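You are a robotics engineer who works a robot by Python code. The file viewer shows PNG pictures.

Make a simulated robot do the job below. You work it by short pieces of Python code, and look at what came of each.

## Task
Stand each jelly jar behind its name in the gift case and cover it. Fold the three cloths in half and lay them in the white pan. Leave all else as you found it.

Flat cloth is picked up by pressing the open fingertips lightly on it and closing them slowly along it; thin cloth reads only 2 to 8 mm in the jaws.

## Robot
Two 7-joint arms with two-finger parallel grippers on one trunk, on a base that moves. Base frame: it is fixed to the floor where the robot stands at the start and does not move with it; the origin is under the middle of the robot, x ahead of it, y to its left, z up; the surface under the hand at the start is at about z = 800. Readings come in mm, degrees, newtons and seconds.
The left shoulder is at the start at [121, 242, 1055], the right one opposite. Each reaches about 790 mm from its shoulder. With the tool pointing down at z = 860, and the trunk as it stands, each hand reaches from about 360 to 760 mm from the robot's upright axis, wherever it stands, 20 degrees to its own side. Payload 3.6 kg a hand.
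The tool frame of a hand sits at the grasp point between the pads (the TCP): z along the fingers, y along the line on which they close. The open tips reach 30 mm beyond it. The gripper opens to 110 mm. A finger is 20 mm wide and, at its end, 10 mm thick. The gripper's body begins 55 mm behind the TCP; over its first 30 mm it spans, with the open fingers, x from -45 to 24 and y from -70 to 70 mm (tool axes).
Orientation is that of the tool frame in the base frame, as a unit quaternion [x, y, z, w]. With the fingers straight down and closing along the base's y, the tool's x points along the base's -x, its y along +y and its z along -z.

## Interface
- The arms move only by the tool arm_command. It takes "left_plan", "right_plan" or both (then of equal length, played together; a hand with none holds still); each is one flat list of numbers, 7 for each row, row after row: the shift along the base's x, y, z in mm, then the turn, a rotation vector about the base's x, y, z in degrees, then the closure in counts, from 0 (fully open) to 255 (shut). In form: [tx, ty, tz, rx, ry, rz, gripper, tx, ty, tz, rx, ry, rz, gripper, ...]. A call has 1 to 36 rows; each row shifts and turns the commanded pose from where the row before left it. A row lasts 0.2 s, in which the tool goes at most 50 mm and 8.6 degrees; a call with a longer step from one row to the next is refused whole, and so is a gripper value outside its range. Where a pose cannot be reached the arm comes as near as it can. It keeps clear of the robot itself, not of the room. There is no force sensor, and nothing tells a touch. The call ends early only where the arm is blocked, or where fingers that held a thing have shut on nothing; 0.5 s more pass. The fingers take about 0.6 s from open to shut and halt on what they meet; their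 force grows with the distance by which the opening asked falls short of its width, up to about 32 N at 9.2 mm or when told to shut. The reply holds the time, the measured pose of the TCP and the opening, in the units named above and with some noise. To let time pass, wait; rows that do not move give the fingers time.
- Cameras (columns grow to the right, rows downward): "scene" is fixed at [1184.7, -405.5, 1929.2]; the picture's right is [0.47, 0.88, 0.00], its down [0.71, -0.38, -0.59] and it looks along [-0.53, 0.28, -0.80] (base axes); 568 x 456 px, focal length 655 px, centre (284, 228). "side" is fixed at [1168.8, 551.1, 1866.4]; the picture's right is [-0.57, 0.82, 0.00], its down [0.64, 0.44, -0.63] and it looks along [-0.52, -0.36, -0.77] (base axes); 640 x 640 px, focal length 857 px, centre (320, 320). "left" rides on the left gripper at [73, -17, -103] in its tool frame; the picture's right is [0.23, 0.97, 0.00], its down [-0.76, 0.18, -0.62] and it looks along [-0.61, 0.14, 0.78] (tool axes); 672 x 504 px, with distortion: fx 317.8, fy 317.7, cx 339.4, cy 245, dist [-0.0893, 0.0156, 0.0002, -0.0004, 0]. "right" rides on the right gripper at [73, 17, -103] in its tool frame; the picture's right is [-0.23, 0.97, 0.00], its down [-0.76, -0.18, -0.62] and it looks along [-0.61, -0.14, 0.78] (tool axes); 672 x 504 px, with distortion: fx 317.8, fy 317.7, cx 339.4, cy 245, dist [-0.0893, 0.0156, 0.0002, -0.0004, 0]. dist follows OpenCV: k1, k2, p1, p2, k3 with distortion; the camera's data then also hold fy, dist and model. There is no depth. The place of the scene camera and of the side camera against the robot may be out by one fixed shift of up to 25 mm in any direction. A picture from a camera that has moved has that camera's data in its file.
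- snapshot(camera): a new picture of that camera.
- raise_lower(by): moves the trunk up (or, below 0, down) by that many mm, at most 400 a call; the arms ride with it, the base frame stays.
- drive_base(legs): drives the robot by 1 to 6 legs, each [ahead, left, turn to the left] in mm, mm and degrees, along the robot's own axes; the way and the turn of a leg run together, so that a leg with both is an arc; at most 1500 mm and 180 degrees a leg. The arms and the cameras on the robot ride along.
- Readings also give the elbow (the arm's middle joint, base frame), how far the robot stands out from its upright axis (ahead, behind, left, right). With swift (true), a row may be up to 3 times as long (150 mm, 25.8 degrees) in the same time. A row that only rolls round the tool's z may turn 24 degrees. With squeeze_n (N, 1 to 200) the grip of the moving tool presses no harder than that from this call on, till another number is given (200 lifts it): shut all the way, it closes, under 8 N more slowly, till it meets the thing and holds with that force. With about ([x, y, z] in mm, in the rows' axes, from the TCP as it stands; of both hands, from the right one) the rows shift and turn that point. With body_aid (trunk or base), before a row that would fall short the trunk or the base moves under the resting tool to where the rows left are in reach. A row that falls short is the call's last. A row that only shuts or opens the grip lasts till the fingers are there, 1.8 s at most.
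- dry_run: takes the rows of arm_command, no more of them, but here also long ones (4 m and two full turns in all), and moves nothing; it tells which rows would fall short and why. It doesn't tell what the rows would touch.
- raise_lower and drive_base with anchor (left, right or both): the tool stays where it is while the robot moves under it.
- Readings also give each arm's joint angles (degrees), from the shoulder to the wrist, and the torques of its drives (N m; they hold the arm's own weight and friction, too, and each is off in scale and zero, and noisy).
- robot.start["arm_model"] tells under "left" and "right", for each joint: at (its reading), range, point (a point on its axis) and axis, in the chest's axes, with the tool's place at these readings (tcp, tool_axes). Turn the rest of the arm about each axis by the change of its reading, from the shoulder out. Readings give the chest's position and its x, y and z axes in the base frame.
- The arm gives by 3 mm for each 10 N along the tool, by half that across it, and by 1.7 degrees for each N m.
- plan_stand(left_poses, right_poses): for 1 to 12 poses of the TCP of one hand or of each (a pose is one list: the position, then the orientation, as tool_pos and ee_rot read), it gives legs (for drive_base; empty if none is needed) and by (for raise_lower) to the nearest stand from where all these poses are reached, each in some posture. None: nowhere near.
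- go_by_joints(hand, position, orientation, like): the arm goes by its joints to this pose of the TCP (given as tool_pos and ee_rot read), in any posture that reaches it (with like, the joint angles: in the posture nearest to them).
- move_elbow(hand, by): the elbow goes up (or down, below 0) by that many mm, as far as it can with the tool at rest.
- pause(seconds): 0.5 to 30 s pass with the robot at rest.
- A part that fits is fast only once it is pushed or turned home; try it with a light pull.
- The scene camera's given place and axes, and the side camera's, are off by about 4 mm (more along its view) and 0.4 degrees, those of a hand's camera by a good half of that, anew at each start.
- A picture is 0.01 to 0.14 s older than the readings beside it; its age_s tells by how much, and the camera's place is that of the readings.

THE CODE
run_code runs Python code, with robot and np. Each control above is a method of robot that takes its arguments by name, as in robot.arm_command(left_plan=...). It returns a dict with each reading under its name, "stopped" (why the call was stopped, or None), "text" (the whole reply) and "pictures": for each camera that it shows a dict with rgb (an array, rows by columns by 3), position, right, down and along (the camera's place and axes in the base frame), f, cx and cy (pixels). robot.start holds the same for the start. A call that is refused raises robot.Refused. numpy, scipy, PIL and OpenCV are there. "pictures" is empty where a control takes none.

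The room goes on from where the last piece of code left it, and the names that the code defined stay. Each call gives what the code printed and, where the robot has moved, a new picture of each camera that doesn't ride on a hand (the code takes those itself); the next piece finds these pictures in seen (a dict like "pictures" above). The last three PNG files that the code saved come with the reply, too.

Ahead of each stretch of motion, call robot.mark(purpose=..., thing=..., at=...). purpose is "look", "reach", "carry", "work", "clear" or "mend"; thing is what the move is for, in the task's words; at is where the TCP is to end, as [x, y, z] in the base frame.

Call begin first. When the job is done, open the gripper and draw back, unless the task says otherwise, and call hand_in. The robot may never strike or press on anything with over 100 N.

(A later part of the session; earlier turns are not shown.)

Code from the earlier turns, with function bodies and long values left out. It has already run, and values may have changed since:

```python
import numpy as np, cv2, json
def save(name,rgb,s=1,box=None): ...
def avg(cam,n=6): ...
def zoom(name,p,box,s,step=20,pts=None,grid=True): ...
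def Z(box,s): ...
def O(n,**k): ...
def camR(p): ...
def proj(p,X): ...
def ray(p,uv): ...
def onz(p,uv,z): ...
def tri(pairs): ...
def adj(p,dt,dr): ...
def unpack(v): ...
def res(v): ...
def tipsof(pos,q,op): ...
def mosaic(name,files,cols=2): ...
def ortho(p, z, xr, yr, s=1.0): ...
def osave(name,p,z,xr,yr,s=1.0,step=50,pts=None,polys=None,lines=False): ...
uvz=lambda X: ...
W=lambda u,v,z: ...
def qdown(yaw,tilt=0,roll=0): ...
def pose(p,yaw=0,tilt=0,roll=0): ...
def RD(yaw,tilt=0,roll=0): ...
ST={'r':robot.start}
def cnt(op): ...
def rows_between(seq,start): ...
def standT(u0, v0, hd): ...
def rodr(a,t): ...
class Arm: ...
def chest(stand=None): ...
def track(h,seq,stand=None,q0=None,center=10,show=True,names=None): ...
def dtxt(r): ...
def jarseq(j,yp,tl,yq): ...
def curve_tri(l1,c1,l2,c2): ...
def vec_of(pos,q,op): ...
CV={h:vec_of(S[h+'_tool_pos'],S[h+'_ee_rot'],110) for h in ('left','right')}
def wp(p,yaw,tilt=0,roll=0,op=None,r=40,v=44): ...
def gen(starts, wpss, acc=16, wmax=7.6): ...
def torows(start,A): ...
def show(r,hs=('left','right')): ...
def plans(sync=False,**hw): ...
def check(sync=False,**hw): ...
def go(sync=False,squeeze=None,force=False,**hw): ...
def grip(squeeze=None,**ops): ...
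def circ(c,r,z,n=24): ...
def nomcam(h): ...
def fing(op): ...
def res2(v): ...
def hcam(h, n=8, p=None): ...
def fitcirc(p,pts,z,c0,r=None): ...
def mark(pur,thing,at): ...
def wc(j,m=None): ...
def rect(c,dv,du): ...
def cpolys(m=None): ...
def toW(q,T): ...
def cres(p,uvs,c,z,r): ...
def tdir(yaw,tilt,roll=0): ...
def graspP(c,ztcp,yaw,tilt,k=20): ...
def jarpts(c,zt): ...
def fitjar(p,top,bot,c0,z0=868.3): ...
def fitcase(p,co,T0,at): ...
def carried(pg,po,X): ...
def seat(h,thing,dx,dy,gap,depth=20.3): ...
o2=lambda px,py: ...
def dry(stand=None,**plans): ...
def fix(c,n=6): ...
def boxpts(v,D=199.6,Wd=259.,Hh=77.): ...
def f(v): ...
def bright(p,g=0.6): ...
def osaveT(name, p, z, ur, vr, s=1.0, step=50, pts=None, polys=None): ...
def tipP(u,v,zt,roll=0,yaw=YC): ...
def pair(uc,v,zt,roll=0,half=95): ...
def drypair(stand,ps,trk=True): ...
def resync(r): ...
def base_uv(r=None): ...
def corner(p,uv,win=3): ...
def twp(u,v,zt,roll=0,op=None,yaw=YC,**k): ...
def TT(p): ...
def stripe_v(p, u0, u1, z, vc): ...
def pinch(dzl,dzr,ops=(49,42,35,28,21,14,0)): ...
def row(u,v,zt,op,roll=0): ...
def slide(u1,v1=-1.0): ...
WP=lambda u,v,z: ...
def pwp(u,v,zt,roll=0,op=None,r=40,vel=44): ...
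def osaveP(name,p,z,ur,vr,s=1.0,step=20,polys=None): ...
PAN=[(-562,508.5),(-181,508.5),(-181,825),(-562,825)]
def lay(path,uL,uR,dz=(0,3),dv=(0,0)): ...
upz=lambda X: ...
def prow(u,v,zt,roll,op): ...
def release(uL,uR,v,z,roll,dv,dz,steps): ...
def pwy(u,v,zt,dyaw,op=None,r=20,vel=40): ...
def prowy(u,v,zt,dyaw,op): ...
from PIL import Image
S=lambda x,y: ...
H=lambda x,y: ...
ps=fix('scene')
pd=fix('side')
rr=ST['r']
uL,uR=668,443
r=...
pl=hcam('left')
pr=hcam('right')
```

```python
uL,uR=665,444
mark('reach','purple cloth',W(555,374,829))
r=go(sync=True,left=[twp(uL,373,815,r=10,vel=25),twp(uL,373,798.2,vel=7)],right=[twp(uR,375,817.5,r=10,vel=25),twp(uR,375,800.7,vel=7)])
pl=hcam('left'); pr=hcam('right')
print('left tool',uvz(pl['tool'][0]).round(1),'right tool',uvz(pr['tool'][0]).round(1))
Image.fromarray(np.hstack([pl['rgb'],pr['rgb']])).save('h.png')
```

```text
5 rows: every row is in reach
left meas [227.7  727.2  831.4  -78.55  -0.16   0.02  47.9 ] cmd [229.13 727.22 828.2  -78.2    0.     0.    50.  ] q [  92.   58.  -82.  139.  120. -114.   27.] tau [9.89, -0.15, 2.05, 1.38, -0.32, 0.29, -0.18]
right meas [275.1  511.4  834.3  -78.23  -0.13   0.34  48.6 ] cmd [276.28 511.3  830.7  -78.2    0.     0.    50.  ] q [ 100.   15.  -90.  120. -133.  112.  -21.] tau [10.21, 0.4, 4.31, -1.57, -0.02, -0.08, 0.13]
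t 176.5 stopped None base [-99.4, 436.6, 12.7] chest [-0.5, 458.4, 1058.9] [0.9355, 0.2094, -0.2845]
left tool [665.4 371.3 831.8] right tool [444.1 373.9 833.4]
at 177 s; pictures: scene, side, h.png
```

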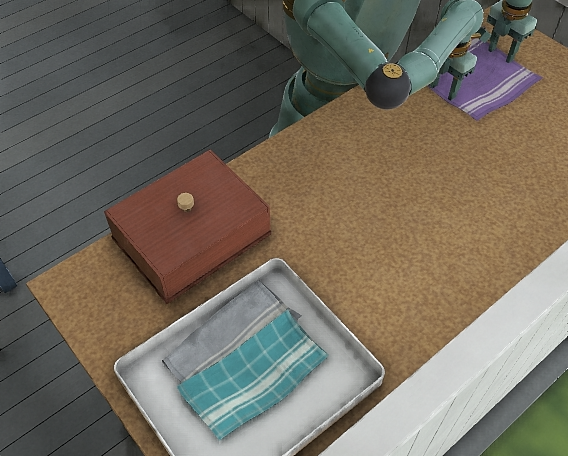

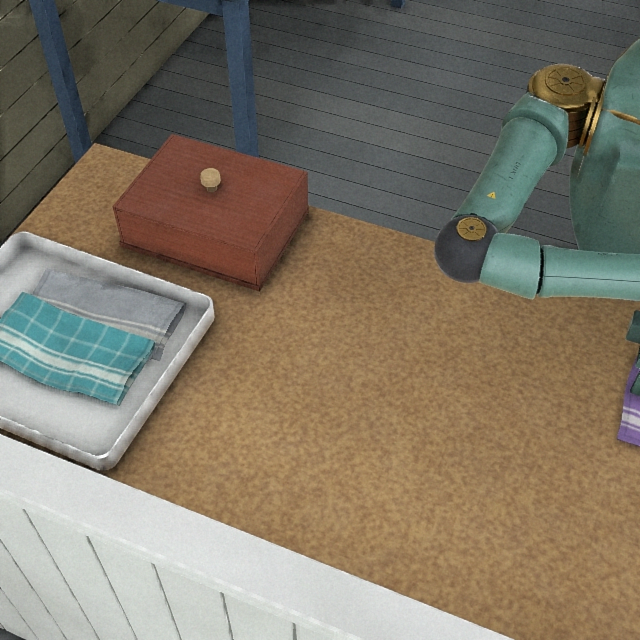

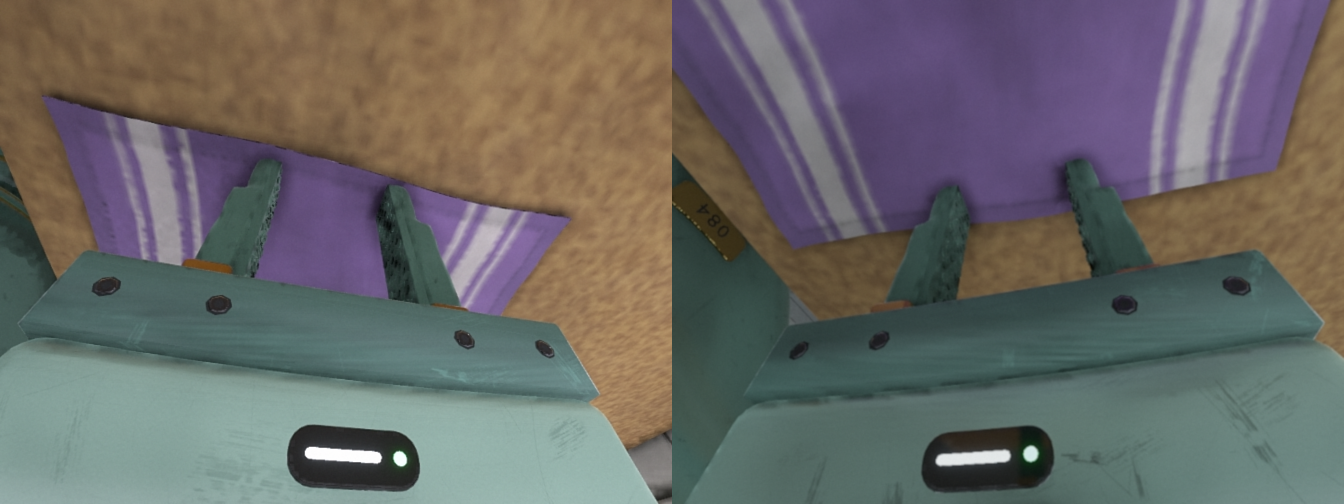

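```python
r=pinch(0,0,ops=(43,36,29,22,15,0))
pl=hcam('left'); pr=hcam('right')
print('left tool',uvz(pl['tool'][0]).round(1),'right tool',uvz(pr['tool'][0]).round(1))
Image.fromarray(np.hstack([pl['rgb'],pr['rgb']])).save('h.png')
osaveT('a.png',pr,805.5,(400,560),(220,520),s=3.5,step=20)
osaveT('b.png',pl,803,(570,730),(220,520),s=3.5,step=20)
```

```text
left meas [228.   727.1  831.3  -78.23   0.07  -0.09   2.5 ] cmd [229.13 727.22 828.2  -78.2    0.     0.     0.  ] q [  92.   58.  -81.  139.  120. -114.   27.] tau [10.42, 0.51, 2.36, 2.02, -0.05, 0.09, -0.2]
right meas [274.7  511.3  834.2  -77.91  -0.22   0.27   2.5 ] cmd [276.28 511.3  830.7  -78.2    0.     0.     0.  ] q [ 100.   15.  -90.  120. -133.  112.  -21.] tau [10.99, 0.6, 4.1, -1.42, -0.68, -0.18, 0.21]
t 179.3 stopped None base [-99.4, 436.5, 12.7] chest [-0.4, 458.4, 1058.7] [0.9355, 0.2091, -0.2848]
left tool [665.2 371.4 831.6] right tool [444.2 373.3 833.4]
at 179 s; pictures: scene, side, h.png, a.png, b.png
```

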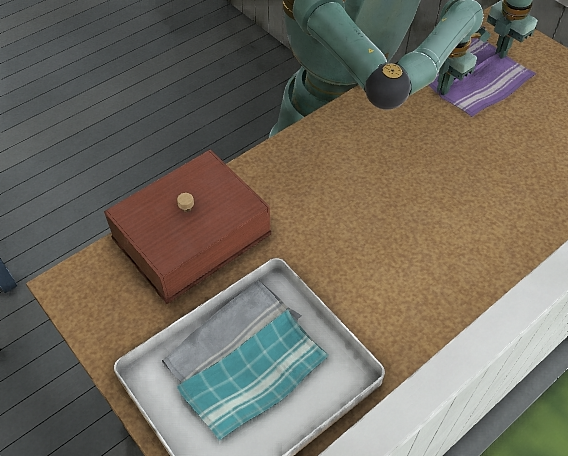

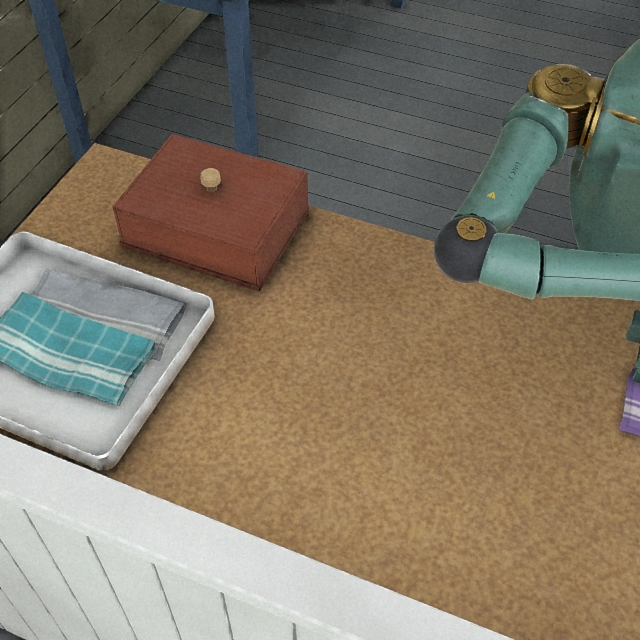

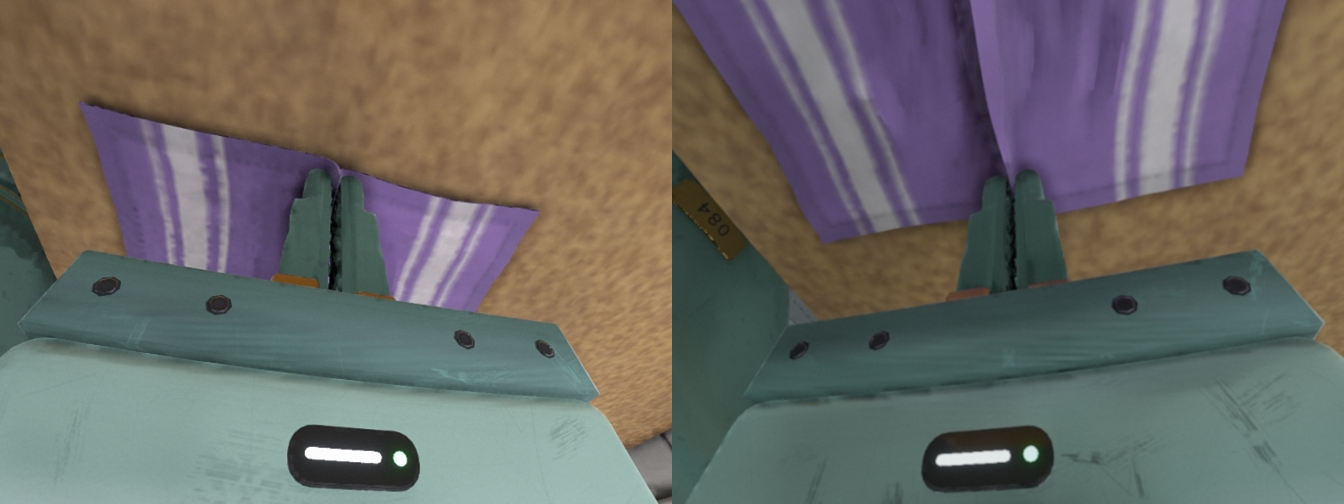

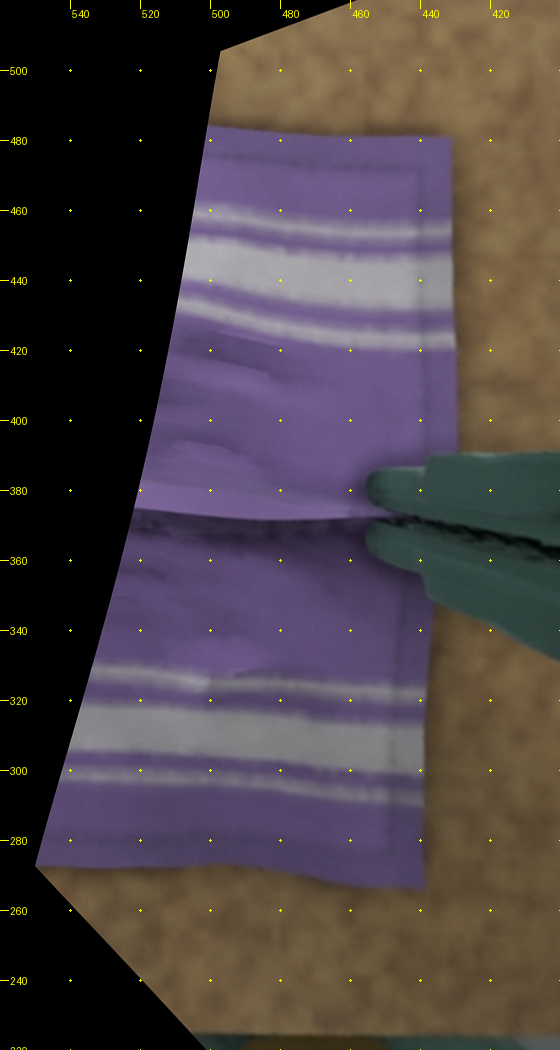

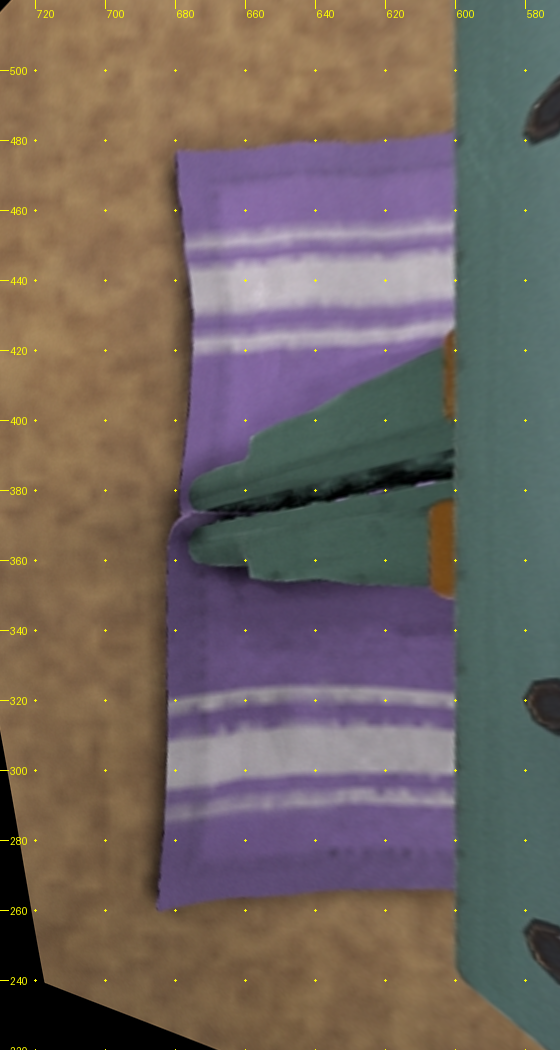

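```python
mark('carry','purple cloth',WP(-368,685,860))
r=go(sync=True,left=[twp(uL,373,925,r=30,vel=25),twp(uL-180,640,970,roll=15,vel=36)],right=[twp(uR,375,927,r=30,vel=25),twp(uR-180,640,972,roll=15,vel=36)])
pl=hcam('left'); pr=hcam('right')
Image.fromarray(np.hstack([pl['rgb'],pr['rgb']])).save('h.png')
ps=fix('scene'); pd=fix('side')
zoom('s.png',pd,(400,300,640,560),4); zoom('c.png',ps,(400,20,568,200),5.5)
```

```text
16 rows: every row is in reach
left meas [518.7  603.4  998.6  -78.28  -0.09  15.04   2.4 ] cmd [519.69 604.04 998.98 -78.2    0.    15.     0.  ] q [ 112.    7.  -72.   68.  119. -126.   11.] tau [19.59, 1.02, 4.58, 1.47, -0.59, -0.17, -0.22]
right meas [ 565.    387.1  1001.2   -77.99    0.18   14.93    2.5 ] cmd [ 564.89  387.71 1000.98  -78.2     0.     15.      0.  ] q [ 122.   34.  -90.   83. -125.  110.  -76.] tau [15.98, -0.19, 6.21, -1.97, -0.6, -0.29, 0.23]
t 183.0 stopped None base [-99.4, 436.5, 12.7] chest [0.6, 458.8, 1058.6] [0.9352, 0.2091, -0.2859]
at 184 s; pictures: scene, side, h.png, s.png, c.png
```

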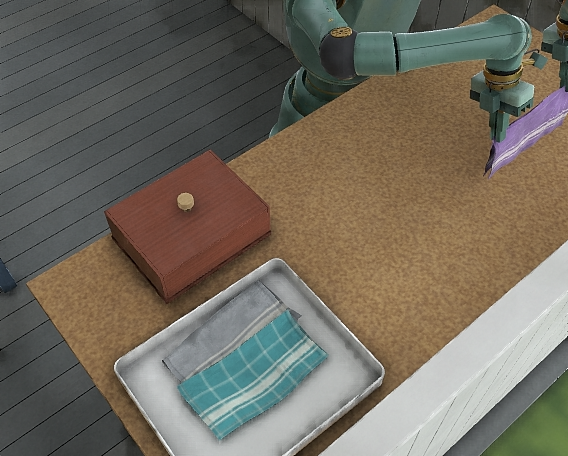

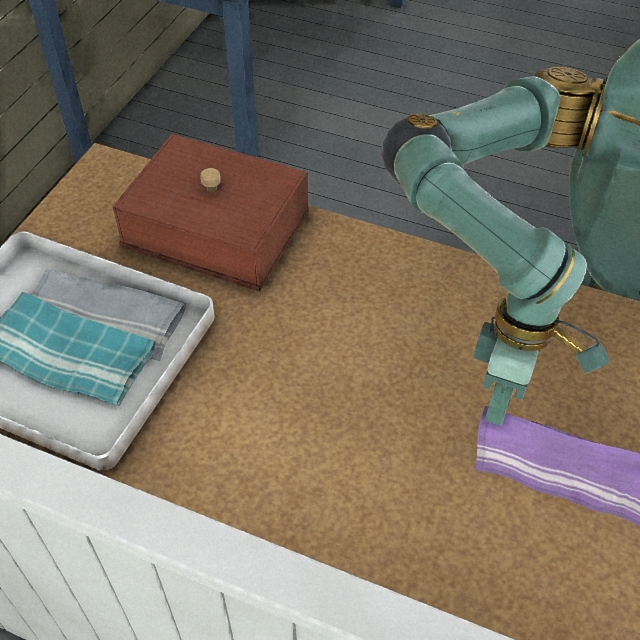

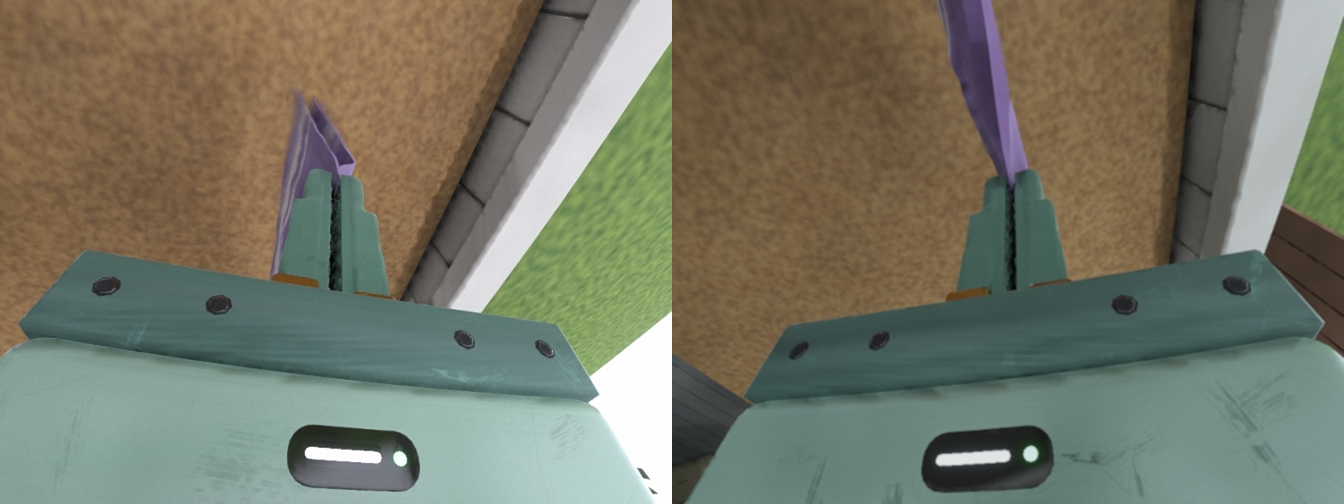

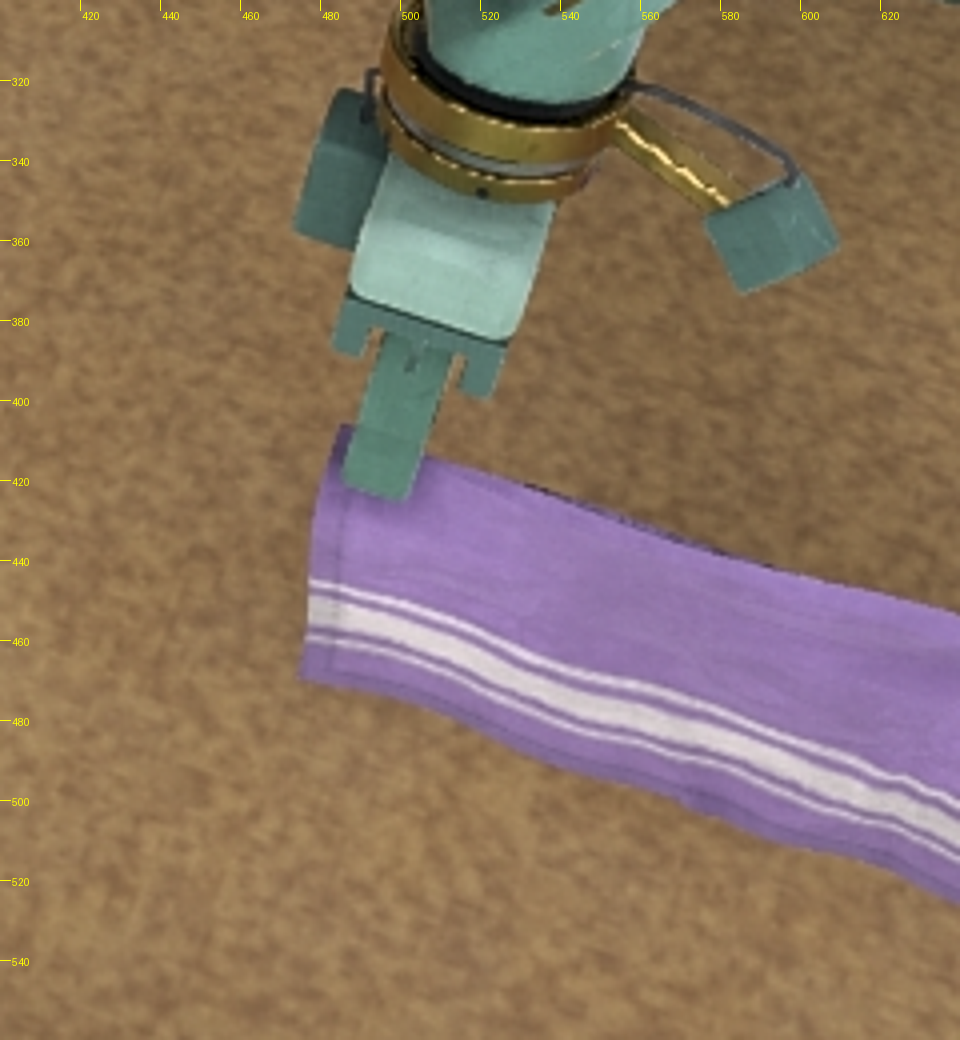

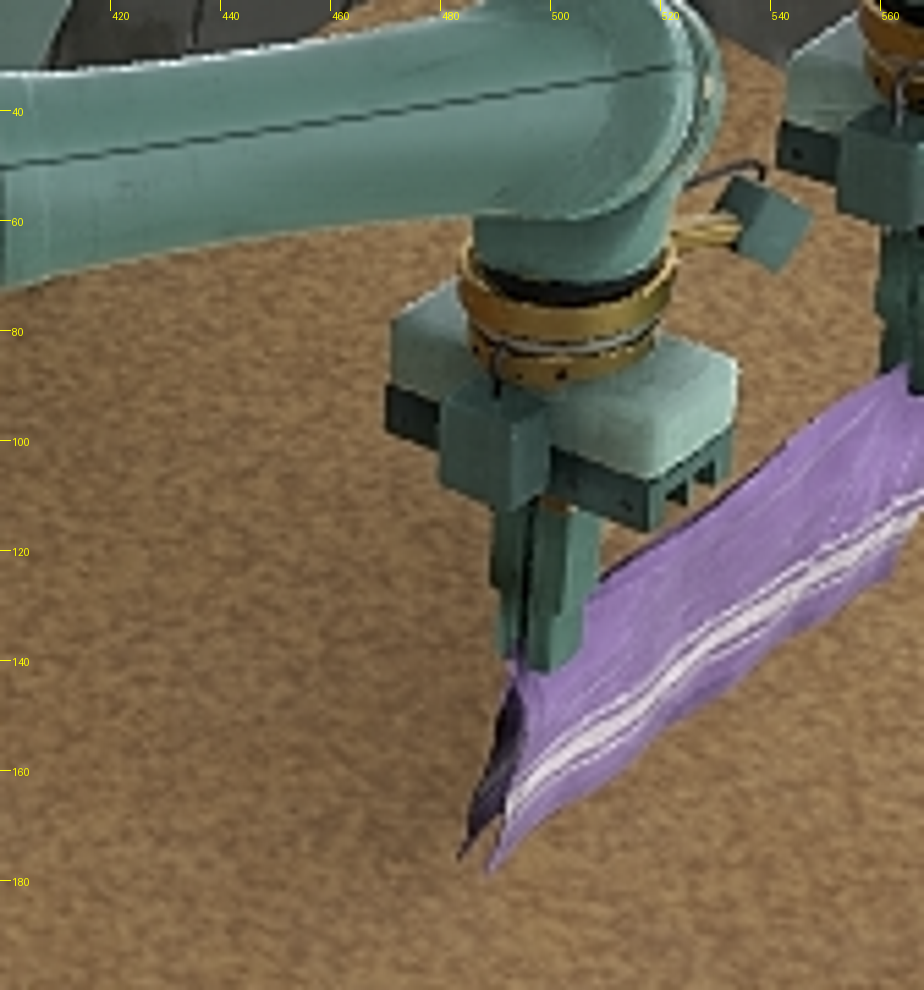

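```python
mark('carry','purple cloth',WP(-345,650,1000))
r=slide(-270,-4)
print({h:np.round(upz(CV[h][:3]),1) for h in CV})
```

```text
left meas [ 664.2  -108.1   998.8   -79.51   -0.09   15.03    2.4 ] cmd [ 664.2  -108.1   998.8   -79.51   -0.09   15.03    0.  ] q [ 112.    7.  -72.   68.  119. -126.   11.] tau [19.64, 0.51, 4.53, 2.12, -0.43, -0.04, -0.32]
right meas [ 705.2  -324.9  1000.7   -79.24    0.34   14.9     2.5 ] cmd [ 705.2  -324.9  1000.7   -79.24    0.34   14.9     0.  ] q [ 122.   34.  -90.   83. -125.  110.  -76.] tau [16.63, -0.22, 5.84, -2.03, -0.48, -0.2, 0.18]
t 188.2 stopped None base [37.1, -263.8, 11.4] chest [142.8, -241.9, 1058.6] [0.9395, 0.1889, -0.2859]
base uv (np.float64(-265.8120206786629), np.float64(-17.63007835280578), 11.4) took 5.2 [680.0, 280.0, 330.0, 460.0]
{'left': array([-222.9,  634.9,  998.8]), 'right': array([-443.5,  637.3, 1000.7])}
at 188 s; pictures: scene, side
```

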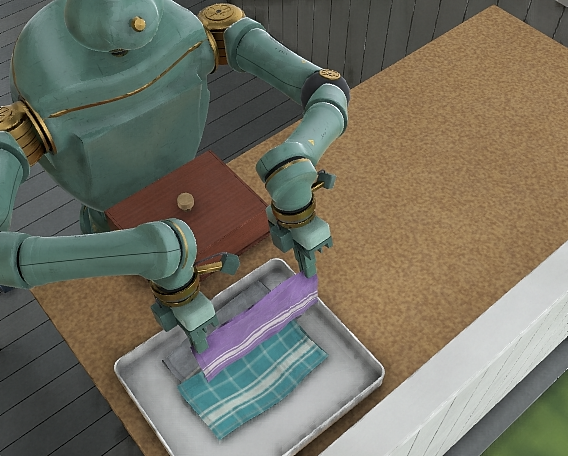

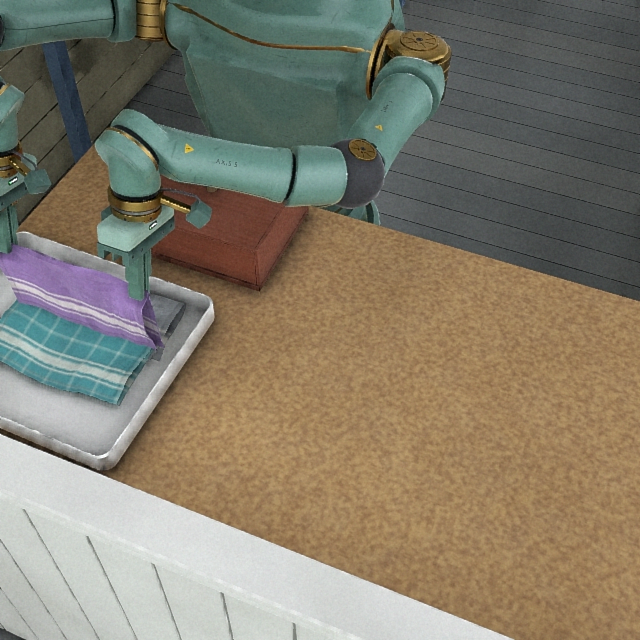

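```python
def laytest(path,uL,uR,dz=(0,3),dv=(0,0)):
    L=[pwp(uL,v+dv[0],z+dz[0],ro,r=r_,vel=ve) for v,z,ro,r_,ve in path]; R_=[pwp(uR,v+dv[1],z+dz[1],ro,r=r_,vel=ve) for v,z,ro,r_,ve in path]
    As=plans(True,left=L,right=R_); ok=check(**As); return ok,As
uL,uR=-250,-471
for r0,r1 in [(40,25),(45,25),(45,30),(50,30),(55,32)]:
    path=[(797,950,r0,15,28),(797,918,r0,10,16),(765,899,r0-3,20,18),(731,868,(r0+r1)/2,20,20),(696,833,r1,10,16)]
    print(r0,r1); ok,As=laytest(path,uL,uR,dv=(-1,2))
```

```text
40 25
16 rows: every row is in reach
45 25
17 rows: every row is in reach
45 30
17 rows: every row is in reach
50 30
18 rows: every row is in reach
55 32
20 rows: every row is in reach
at 189 s; pictures: scene, side
```

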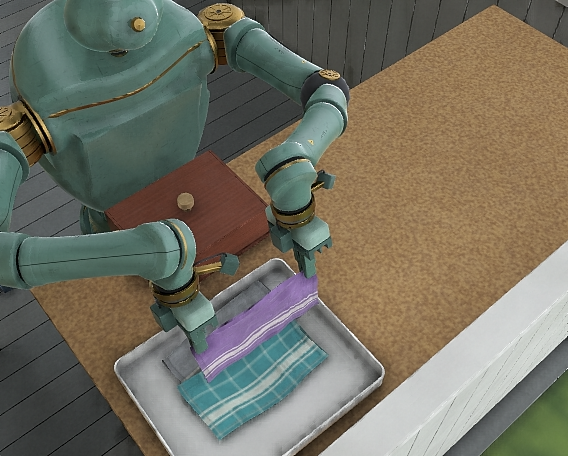

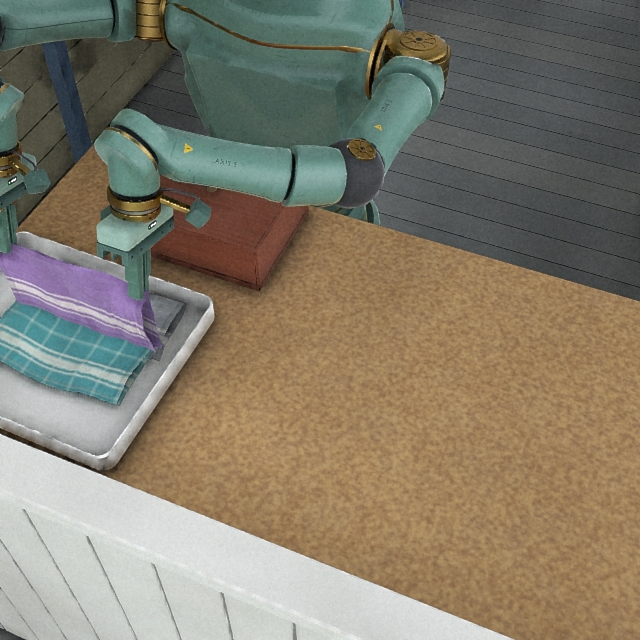

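```python
uL,uR=-254,-475
mark('carry','purple cloth',WP(-365,683,860))
r=lay([(780,962,40,25,28),(792,938,42,10,14)],uL,uR,dv=(-1,2))
ps=fix('scene'); pd=fix('side')
pl=hcam('left'); pr=hcam('right')
Image.fromarray(np.hstack([pl['rgb'],pr['rgb']])).save('h.png')
zoom('s.png',pd,(0,280,240,500),4.5); zoom('c.png',ps,(180,260,400,456),5)
```

```text
8 rows: every row is in reach
left meas [ 803.4  -116.    960.6   -79.82   -0.27   41.94    2.5 ] cmd [ 803.52 -114.87  960.29  -79.9     0.     42.      0.  ] q [106.  -6. -73.  40.  71. -84. -19.] tau [21.24, 0.08, 2.71, 2.45, -0.65, 0.31, -0.3]
right meas [ 845.4  -332.3   963.    -79.95   -0.13   42.1     2.5 ] cmd [ 845.23 -331.92  963.29  -79.9     0.     42.      0.  ] q [ 110.   31.  -85.   69. -139.   76.  -67.] tau [18.67, -0.27, 6.2, -1.23, -0.5, -0.54, 0.18]
t 191.3 stopped None base [37.1, -263.8, 11.4] chest [143.1, -242.5, 1058.5] [0.9395, 0.1889, -0.2858]
at 192 s; pictures: scene, side, h.png, s.png, c.png
```

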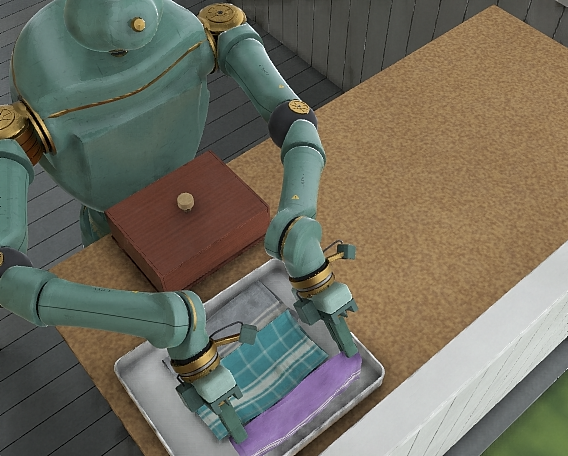

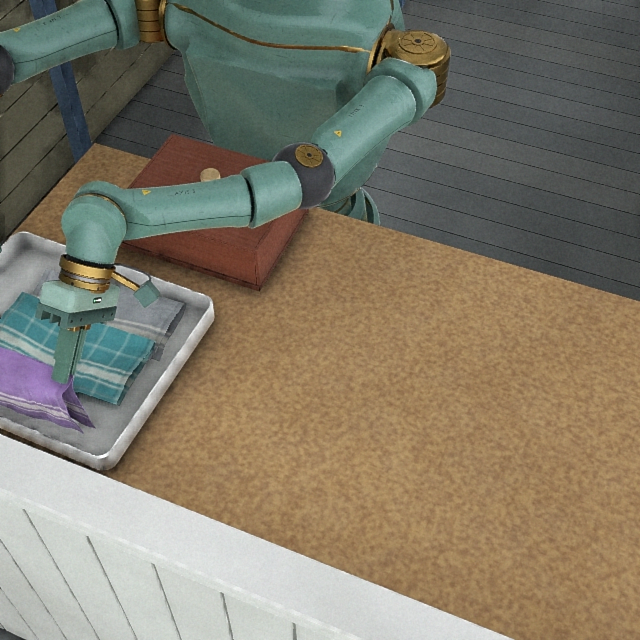

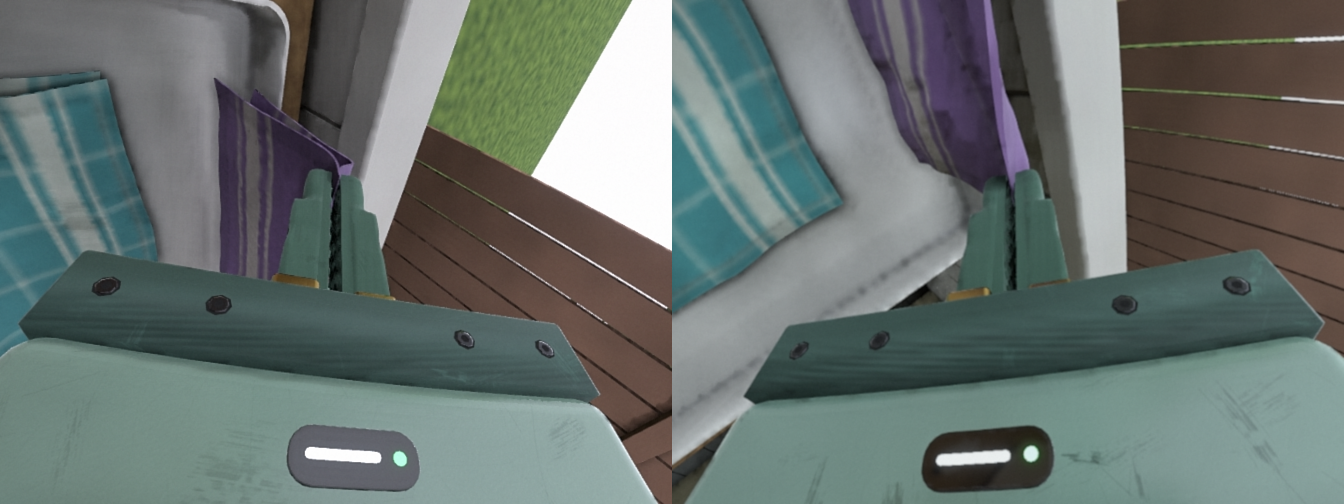

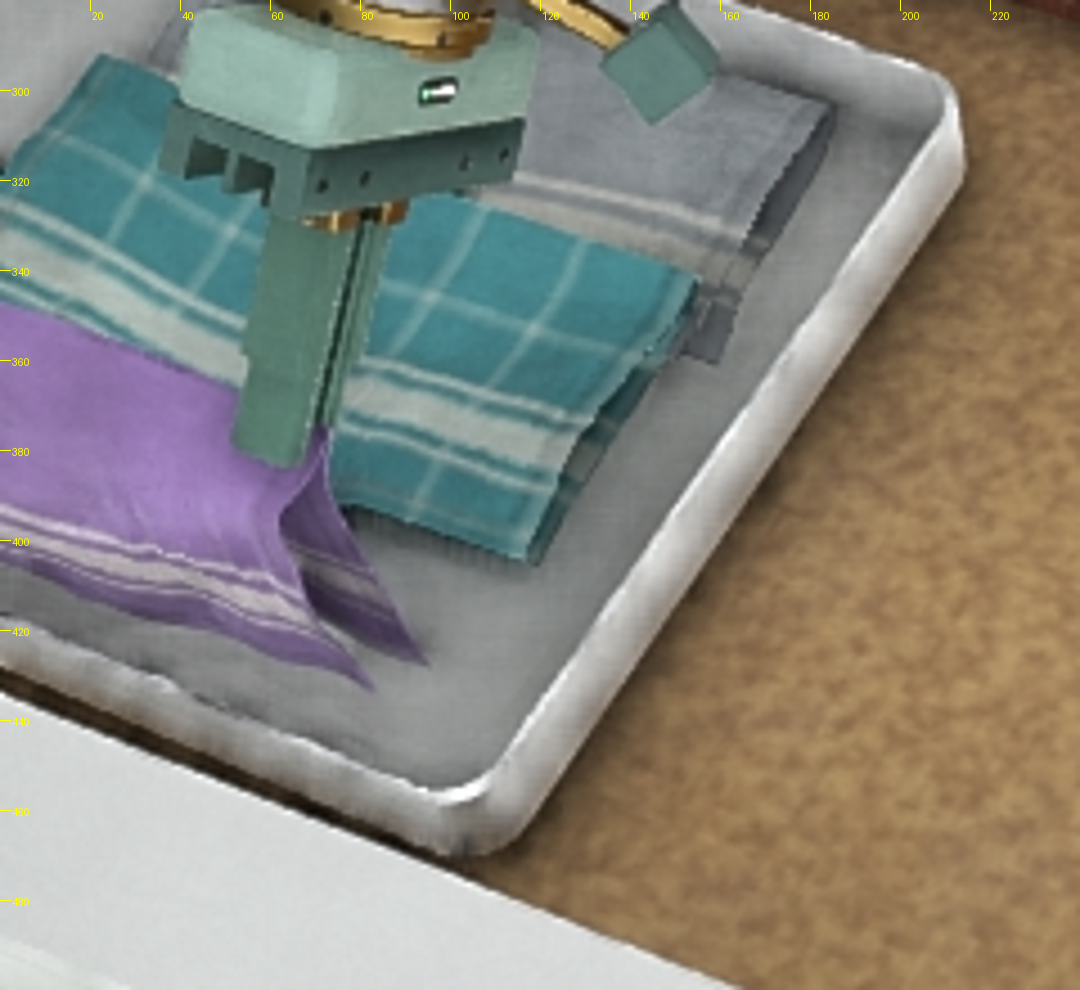

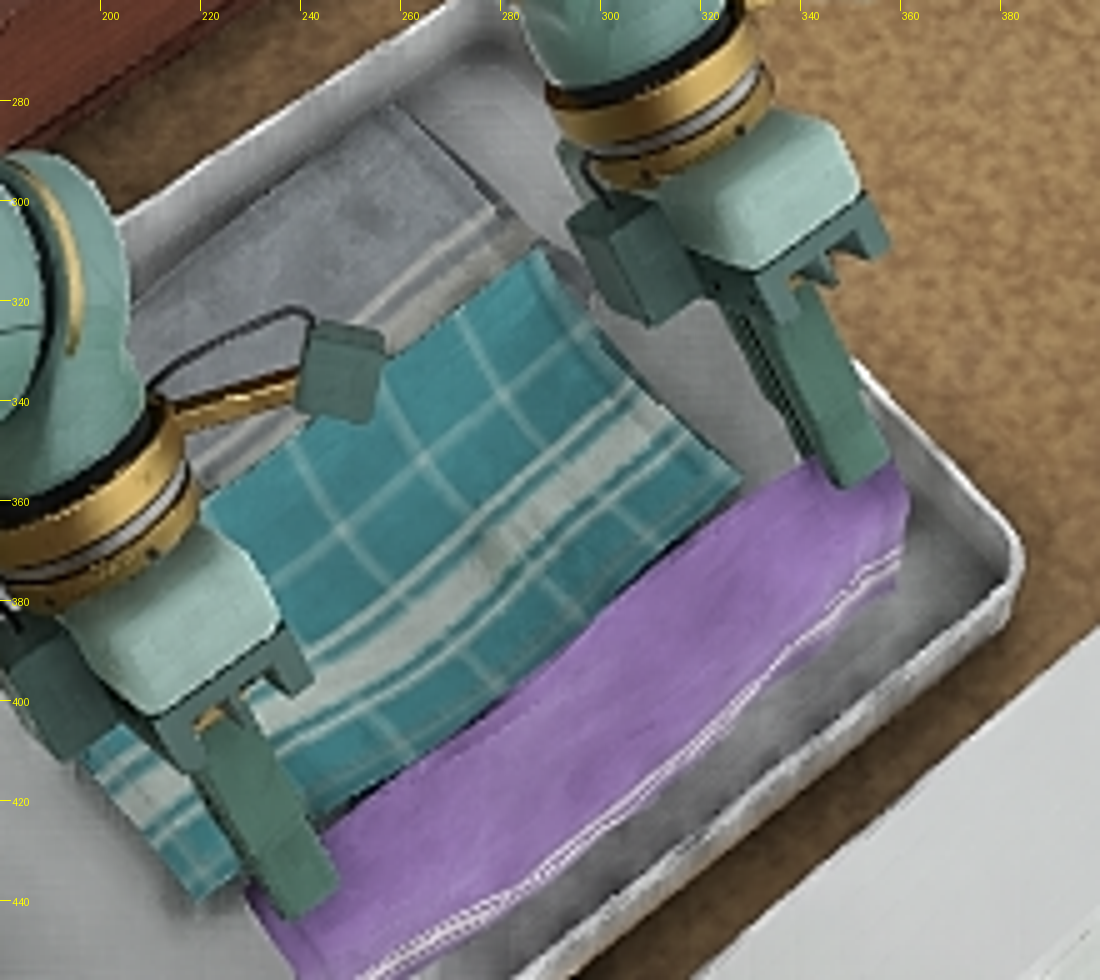

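```python
for n,a,b in [('near L',(94.8,427.2),(215,78)),('far L',(82.8,433.0),(257,90))]:
    P=tri([(pd,a),(pl,b)]); print(n,np.round(upz(P),1),np.round(np.array(proj(pd,P)).ravel()-a,1))
for q in [(865-672,52),(893-672,120),(920-672,160)]:
    print(q,[np.round(upz(onz(pr,q,z)),0) for z in (828,836)])
```

```text
near L [-232.3  781.6  830.4] [-0.8 -0.2]
far L [-234.8  802.6  844.6] [-1.  -0.4]
(193, 52) [array([-405.,  792.,  828.]), array([-405.,  789.,  836.])]
(221, 120) [array([-447.,  791.,  828.]), array([-445.,  788.,  836.])]
(248, 160) [array([-480.,  798.,  828.]), array([-477.,  795.,  836.])]
at 192 s; pictures: none, as the robot has not moved
```

```python
r=lay([(802,922,43,8,12),(752,901,38,15,22)],uL,uR,dv=(-1,2))
ps=fix('scene'); pd=fix('side')
pl=hcam('left'); pr=hcam('right')
Image.fromarray(np.hstack([pl['rgb'],pr['rgb']])).save('h.png')
zoom('s.png',pd,(0,280,240,500),4.5); zoom('c.png',ps,(180,260,400,456),5)
```

```text
5 rows: every row is in reach
left meas [ 765.8  -122.6   924.8   -79.94   -0.04   38.21    2.5 ] cmd [ 765.72 -121.6   924.64  -79.9     0.     38.      0.  ] q [101.   0. -74.  57.  73. -92.  -8.] tau [21.86, -1.22, 3.83, 2.82, -0.72, 0.01, -0.23]
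right meas [ 807.   -339.9   927.1   -79.81   -0.18   38.04    2.5 ] cmd [ 807.43 -338.65  927.64  -79.9     0.     38.      0.  ] q [ 108.   36.  -87.   80. -140.   80.  -62.] tau [17.54, -0.31, 6.11, -1.73, -0.55, -0.54, 0.17]
t 193.7 stopped None base [37.1, -263.8, 11.4] chest [143.2, -242.6, 1058.5] [0.9394, 0.1889, -0.286]
at 194 s; pictures: scene, side, h.png, s.png, c.png
```

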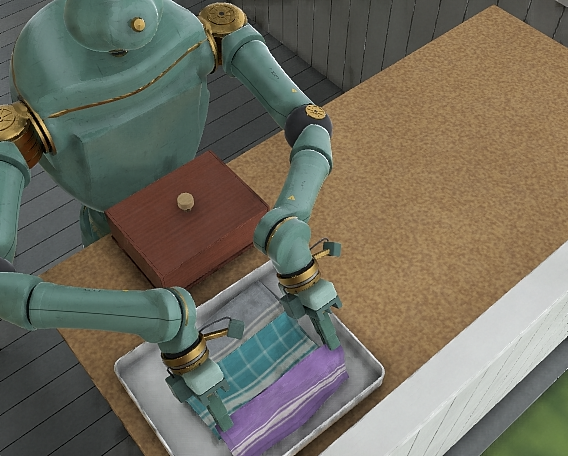

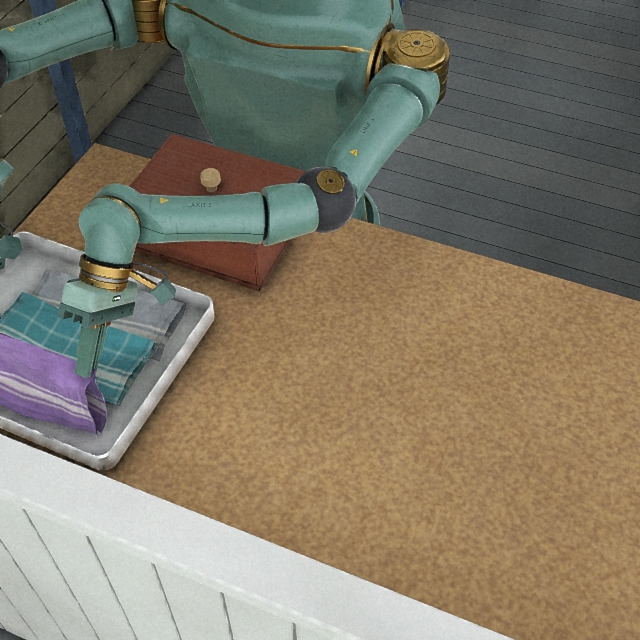

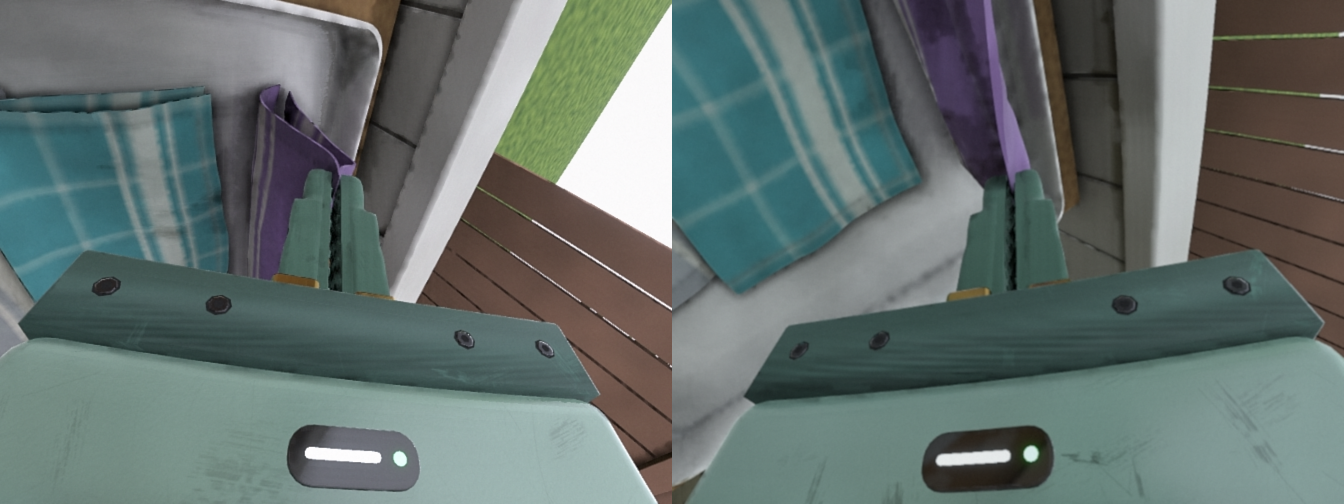

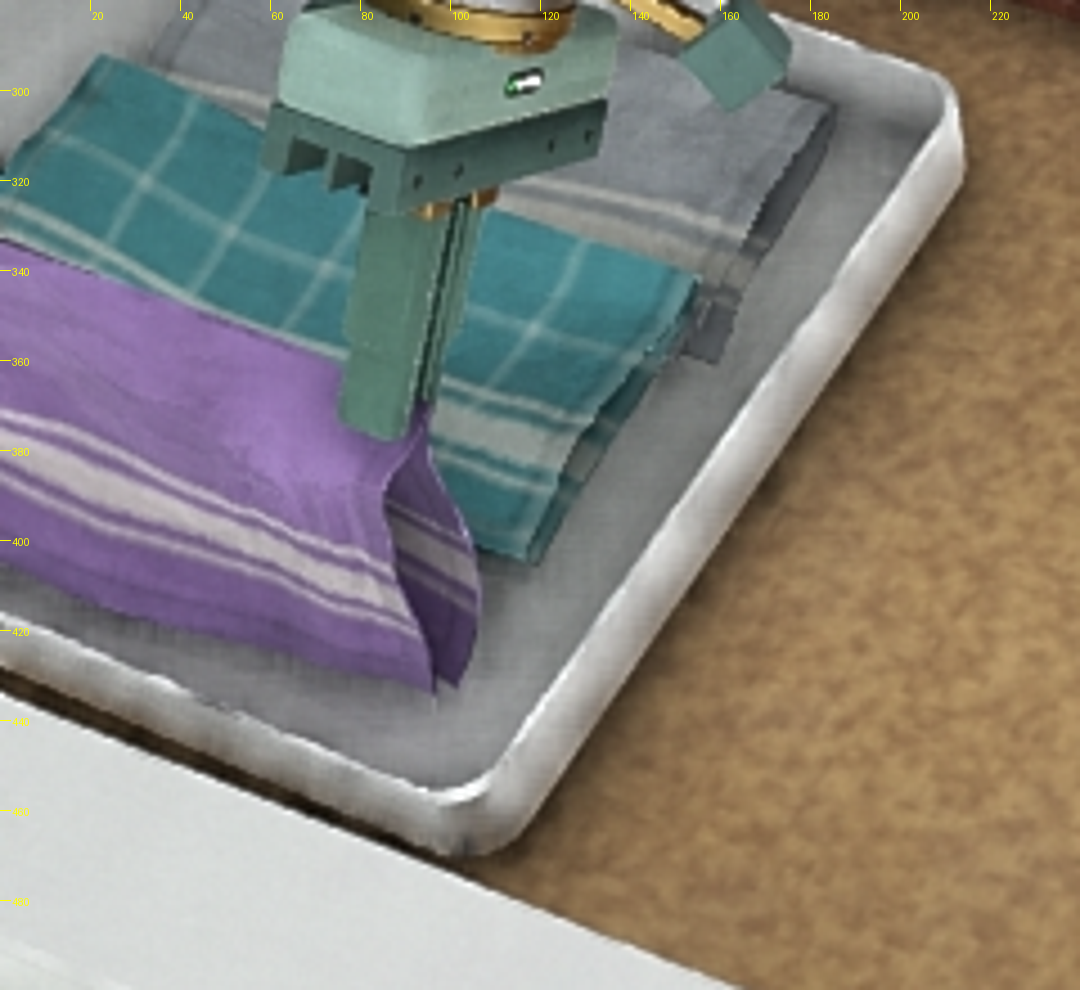

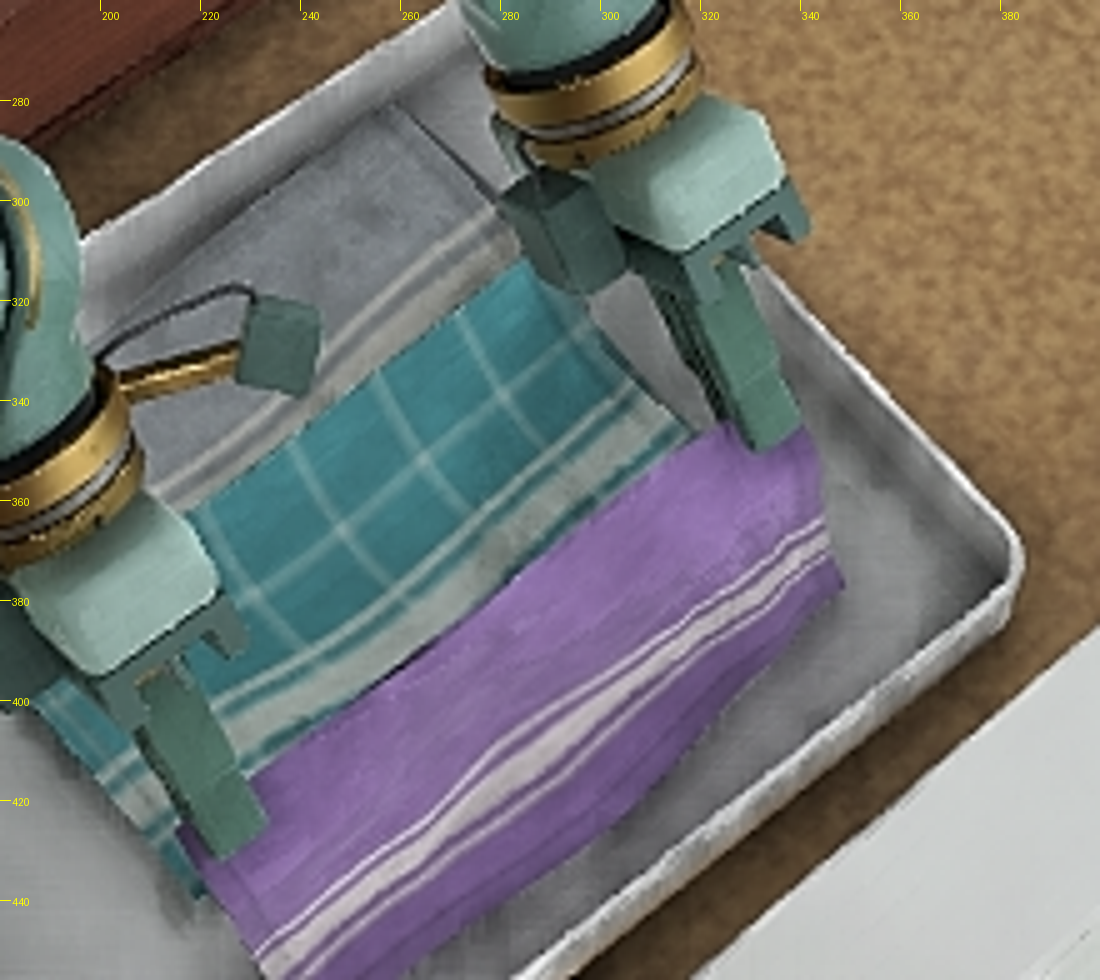

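```python
r=lay([(716,870,32,20,20),(684,832,24,10,16)],uL,uR,dv=(-1,2))
ps=fix('scene'); pd=fix('side')
pl=hcam('left'); pr=hcam('right')
Image.fromarray(np.hstack([pl['rgb'],pr['rgb']])).save('h.png')
zoom('s.png',pd,(0,280,240,500),4.5); osaveP('a.png',ps,812,(-580,-160),(490,840),s=2.5,polys=[PAN])
```

```text
6 rows: every row is in reach
left meas [ 704.7  -133.7   860.4   -80.02   -0.13   23.86    2.4 ] cmd [ 704.95 -132.43  859.41  -79.9     0.     24.      0.  ] q [  96.    3.  -75.   66.   86. -103.    0.] tau [20.05, -1.71, 4.25, 2.83, -0.57, 0.06, -0.26]
right meas [ 746.2  -350.6   862.8   -79.83   -0.26   23.87    2.5 ] cmd [ 746.66 -349.48  862.41  -79.9     0.     24.      0.  ] q [ 105.   39.  -90.   87. -135.   87.  -63.] tau [16.85, 0.04, 6.79, -1.72, -0.36, -0.4, 0.21]
t 195.6 stopped None base [37.1, -263.8, 11.4] chest [142.6, -242.8, 1059.3] [0.9397, 0.189, -0.2851]
at 196 s; pictures: scene, side, h.png, s.png, a.png
```

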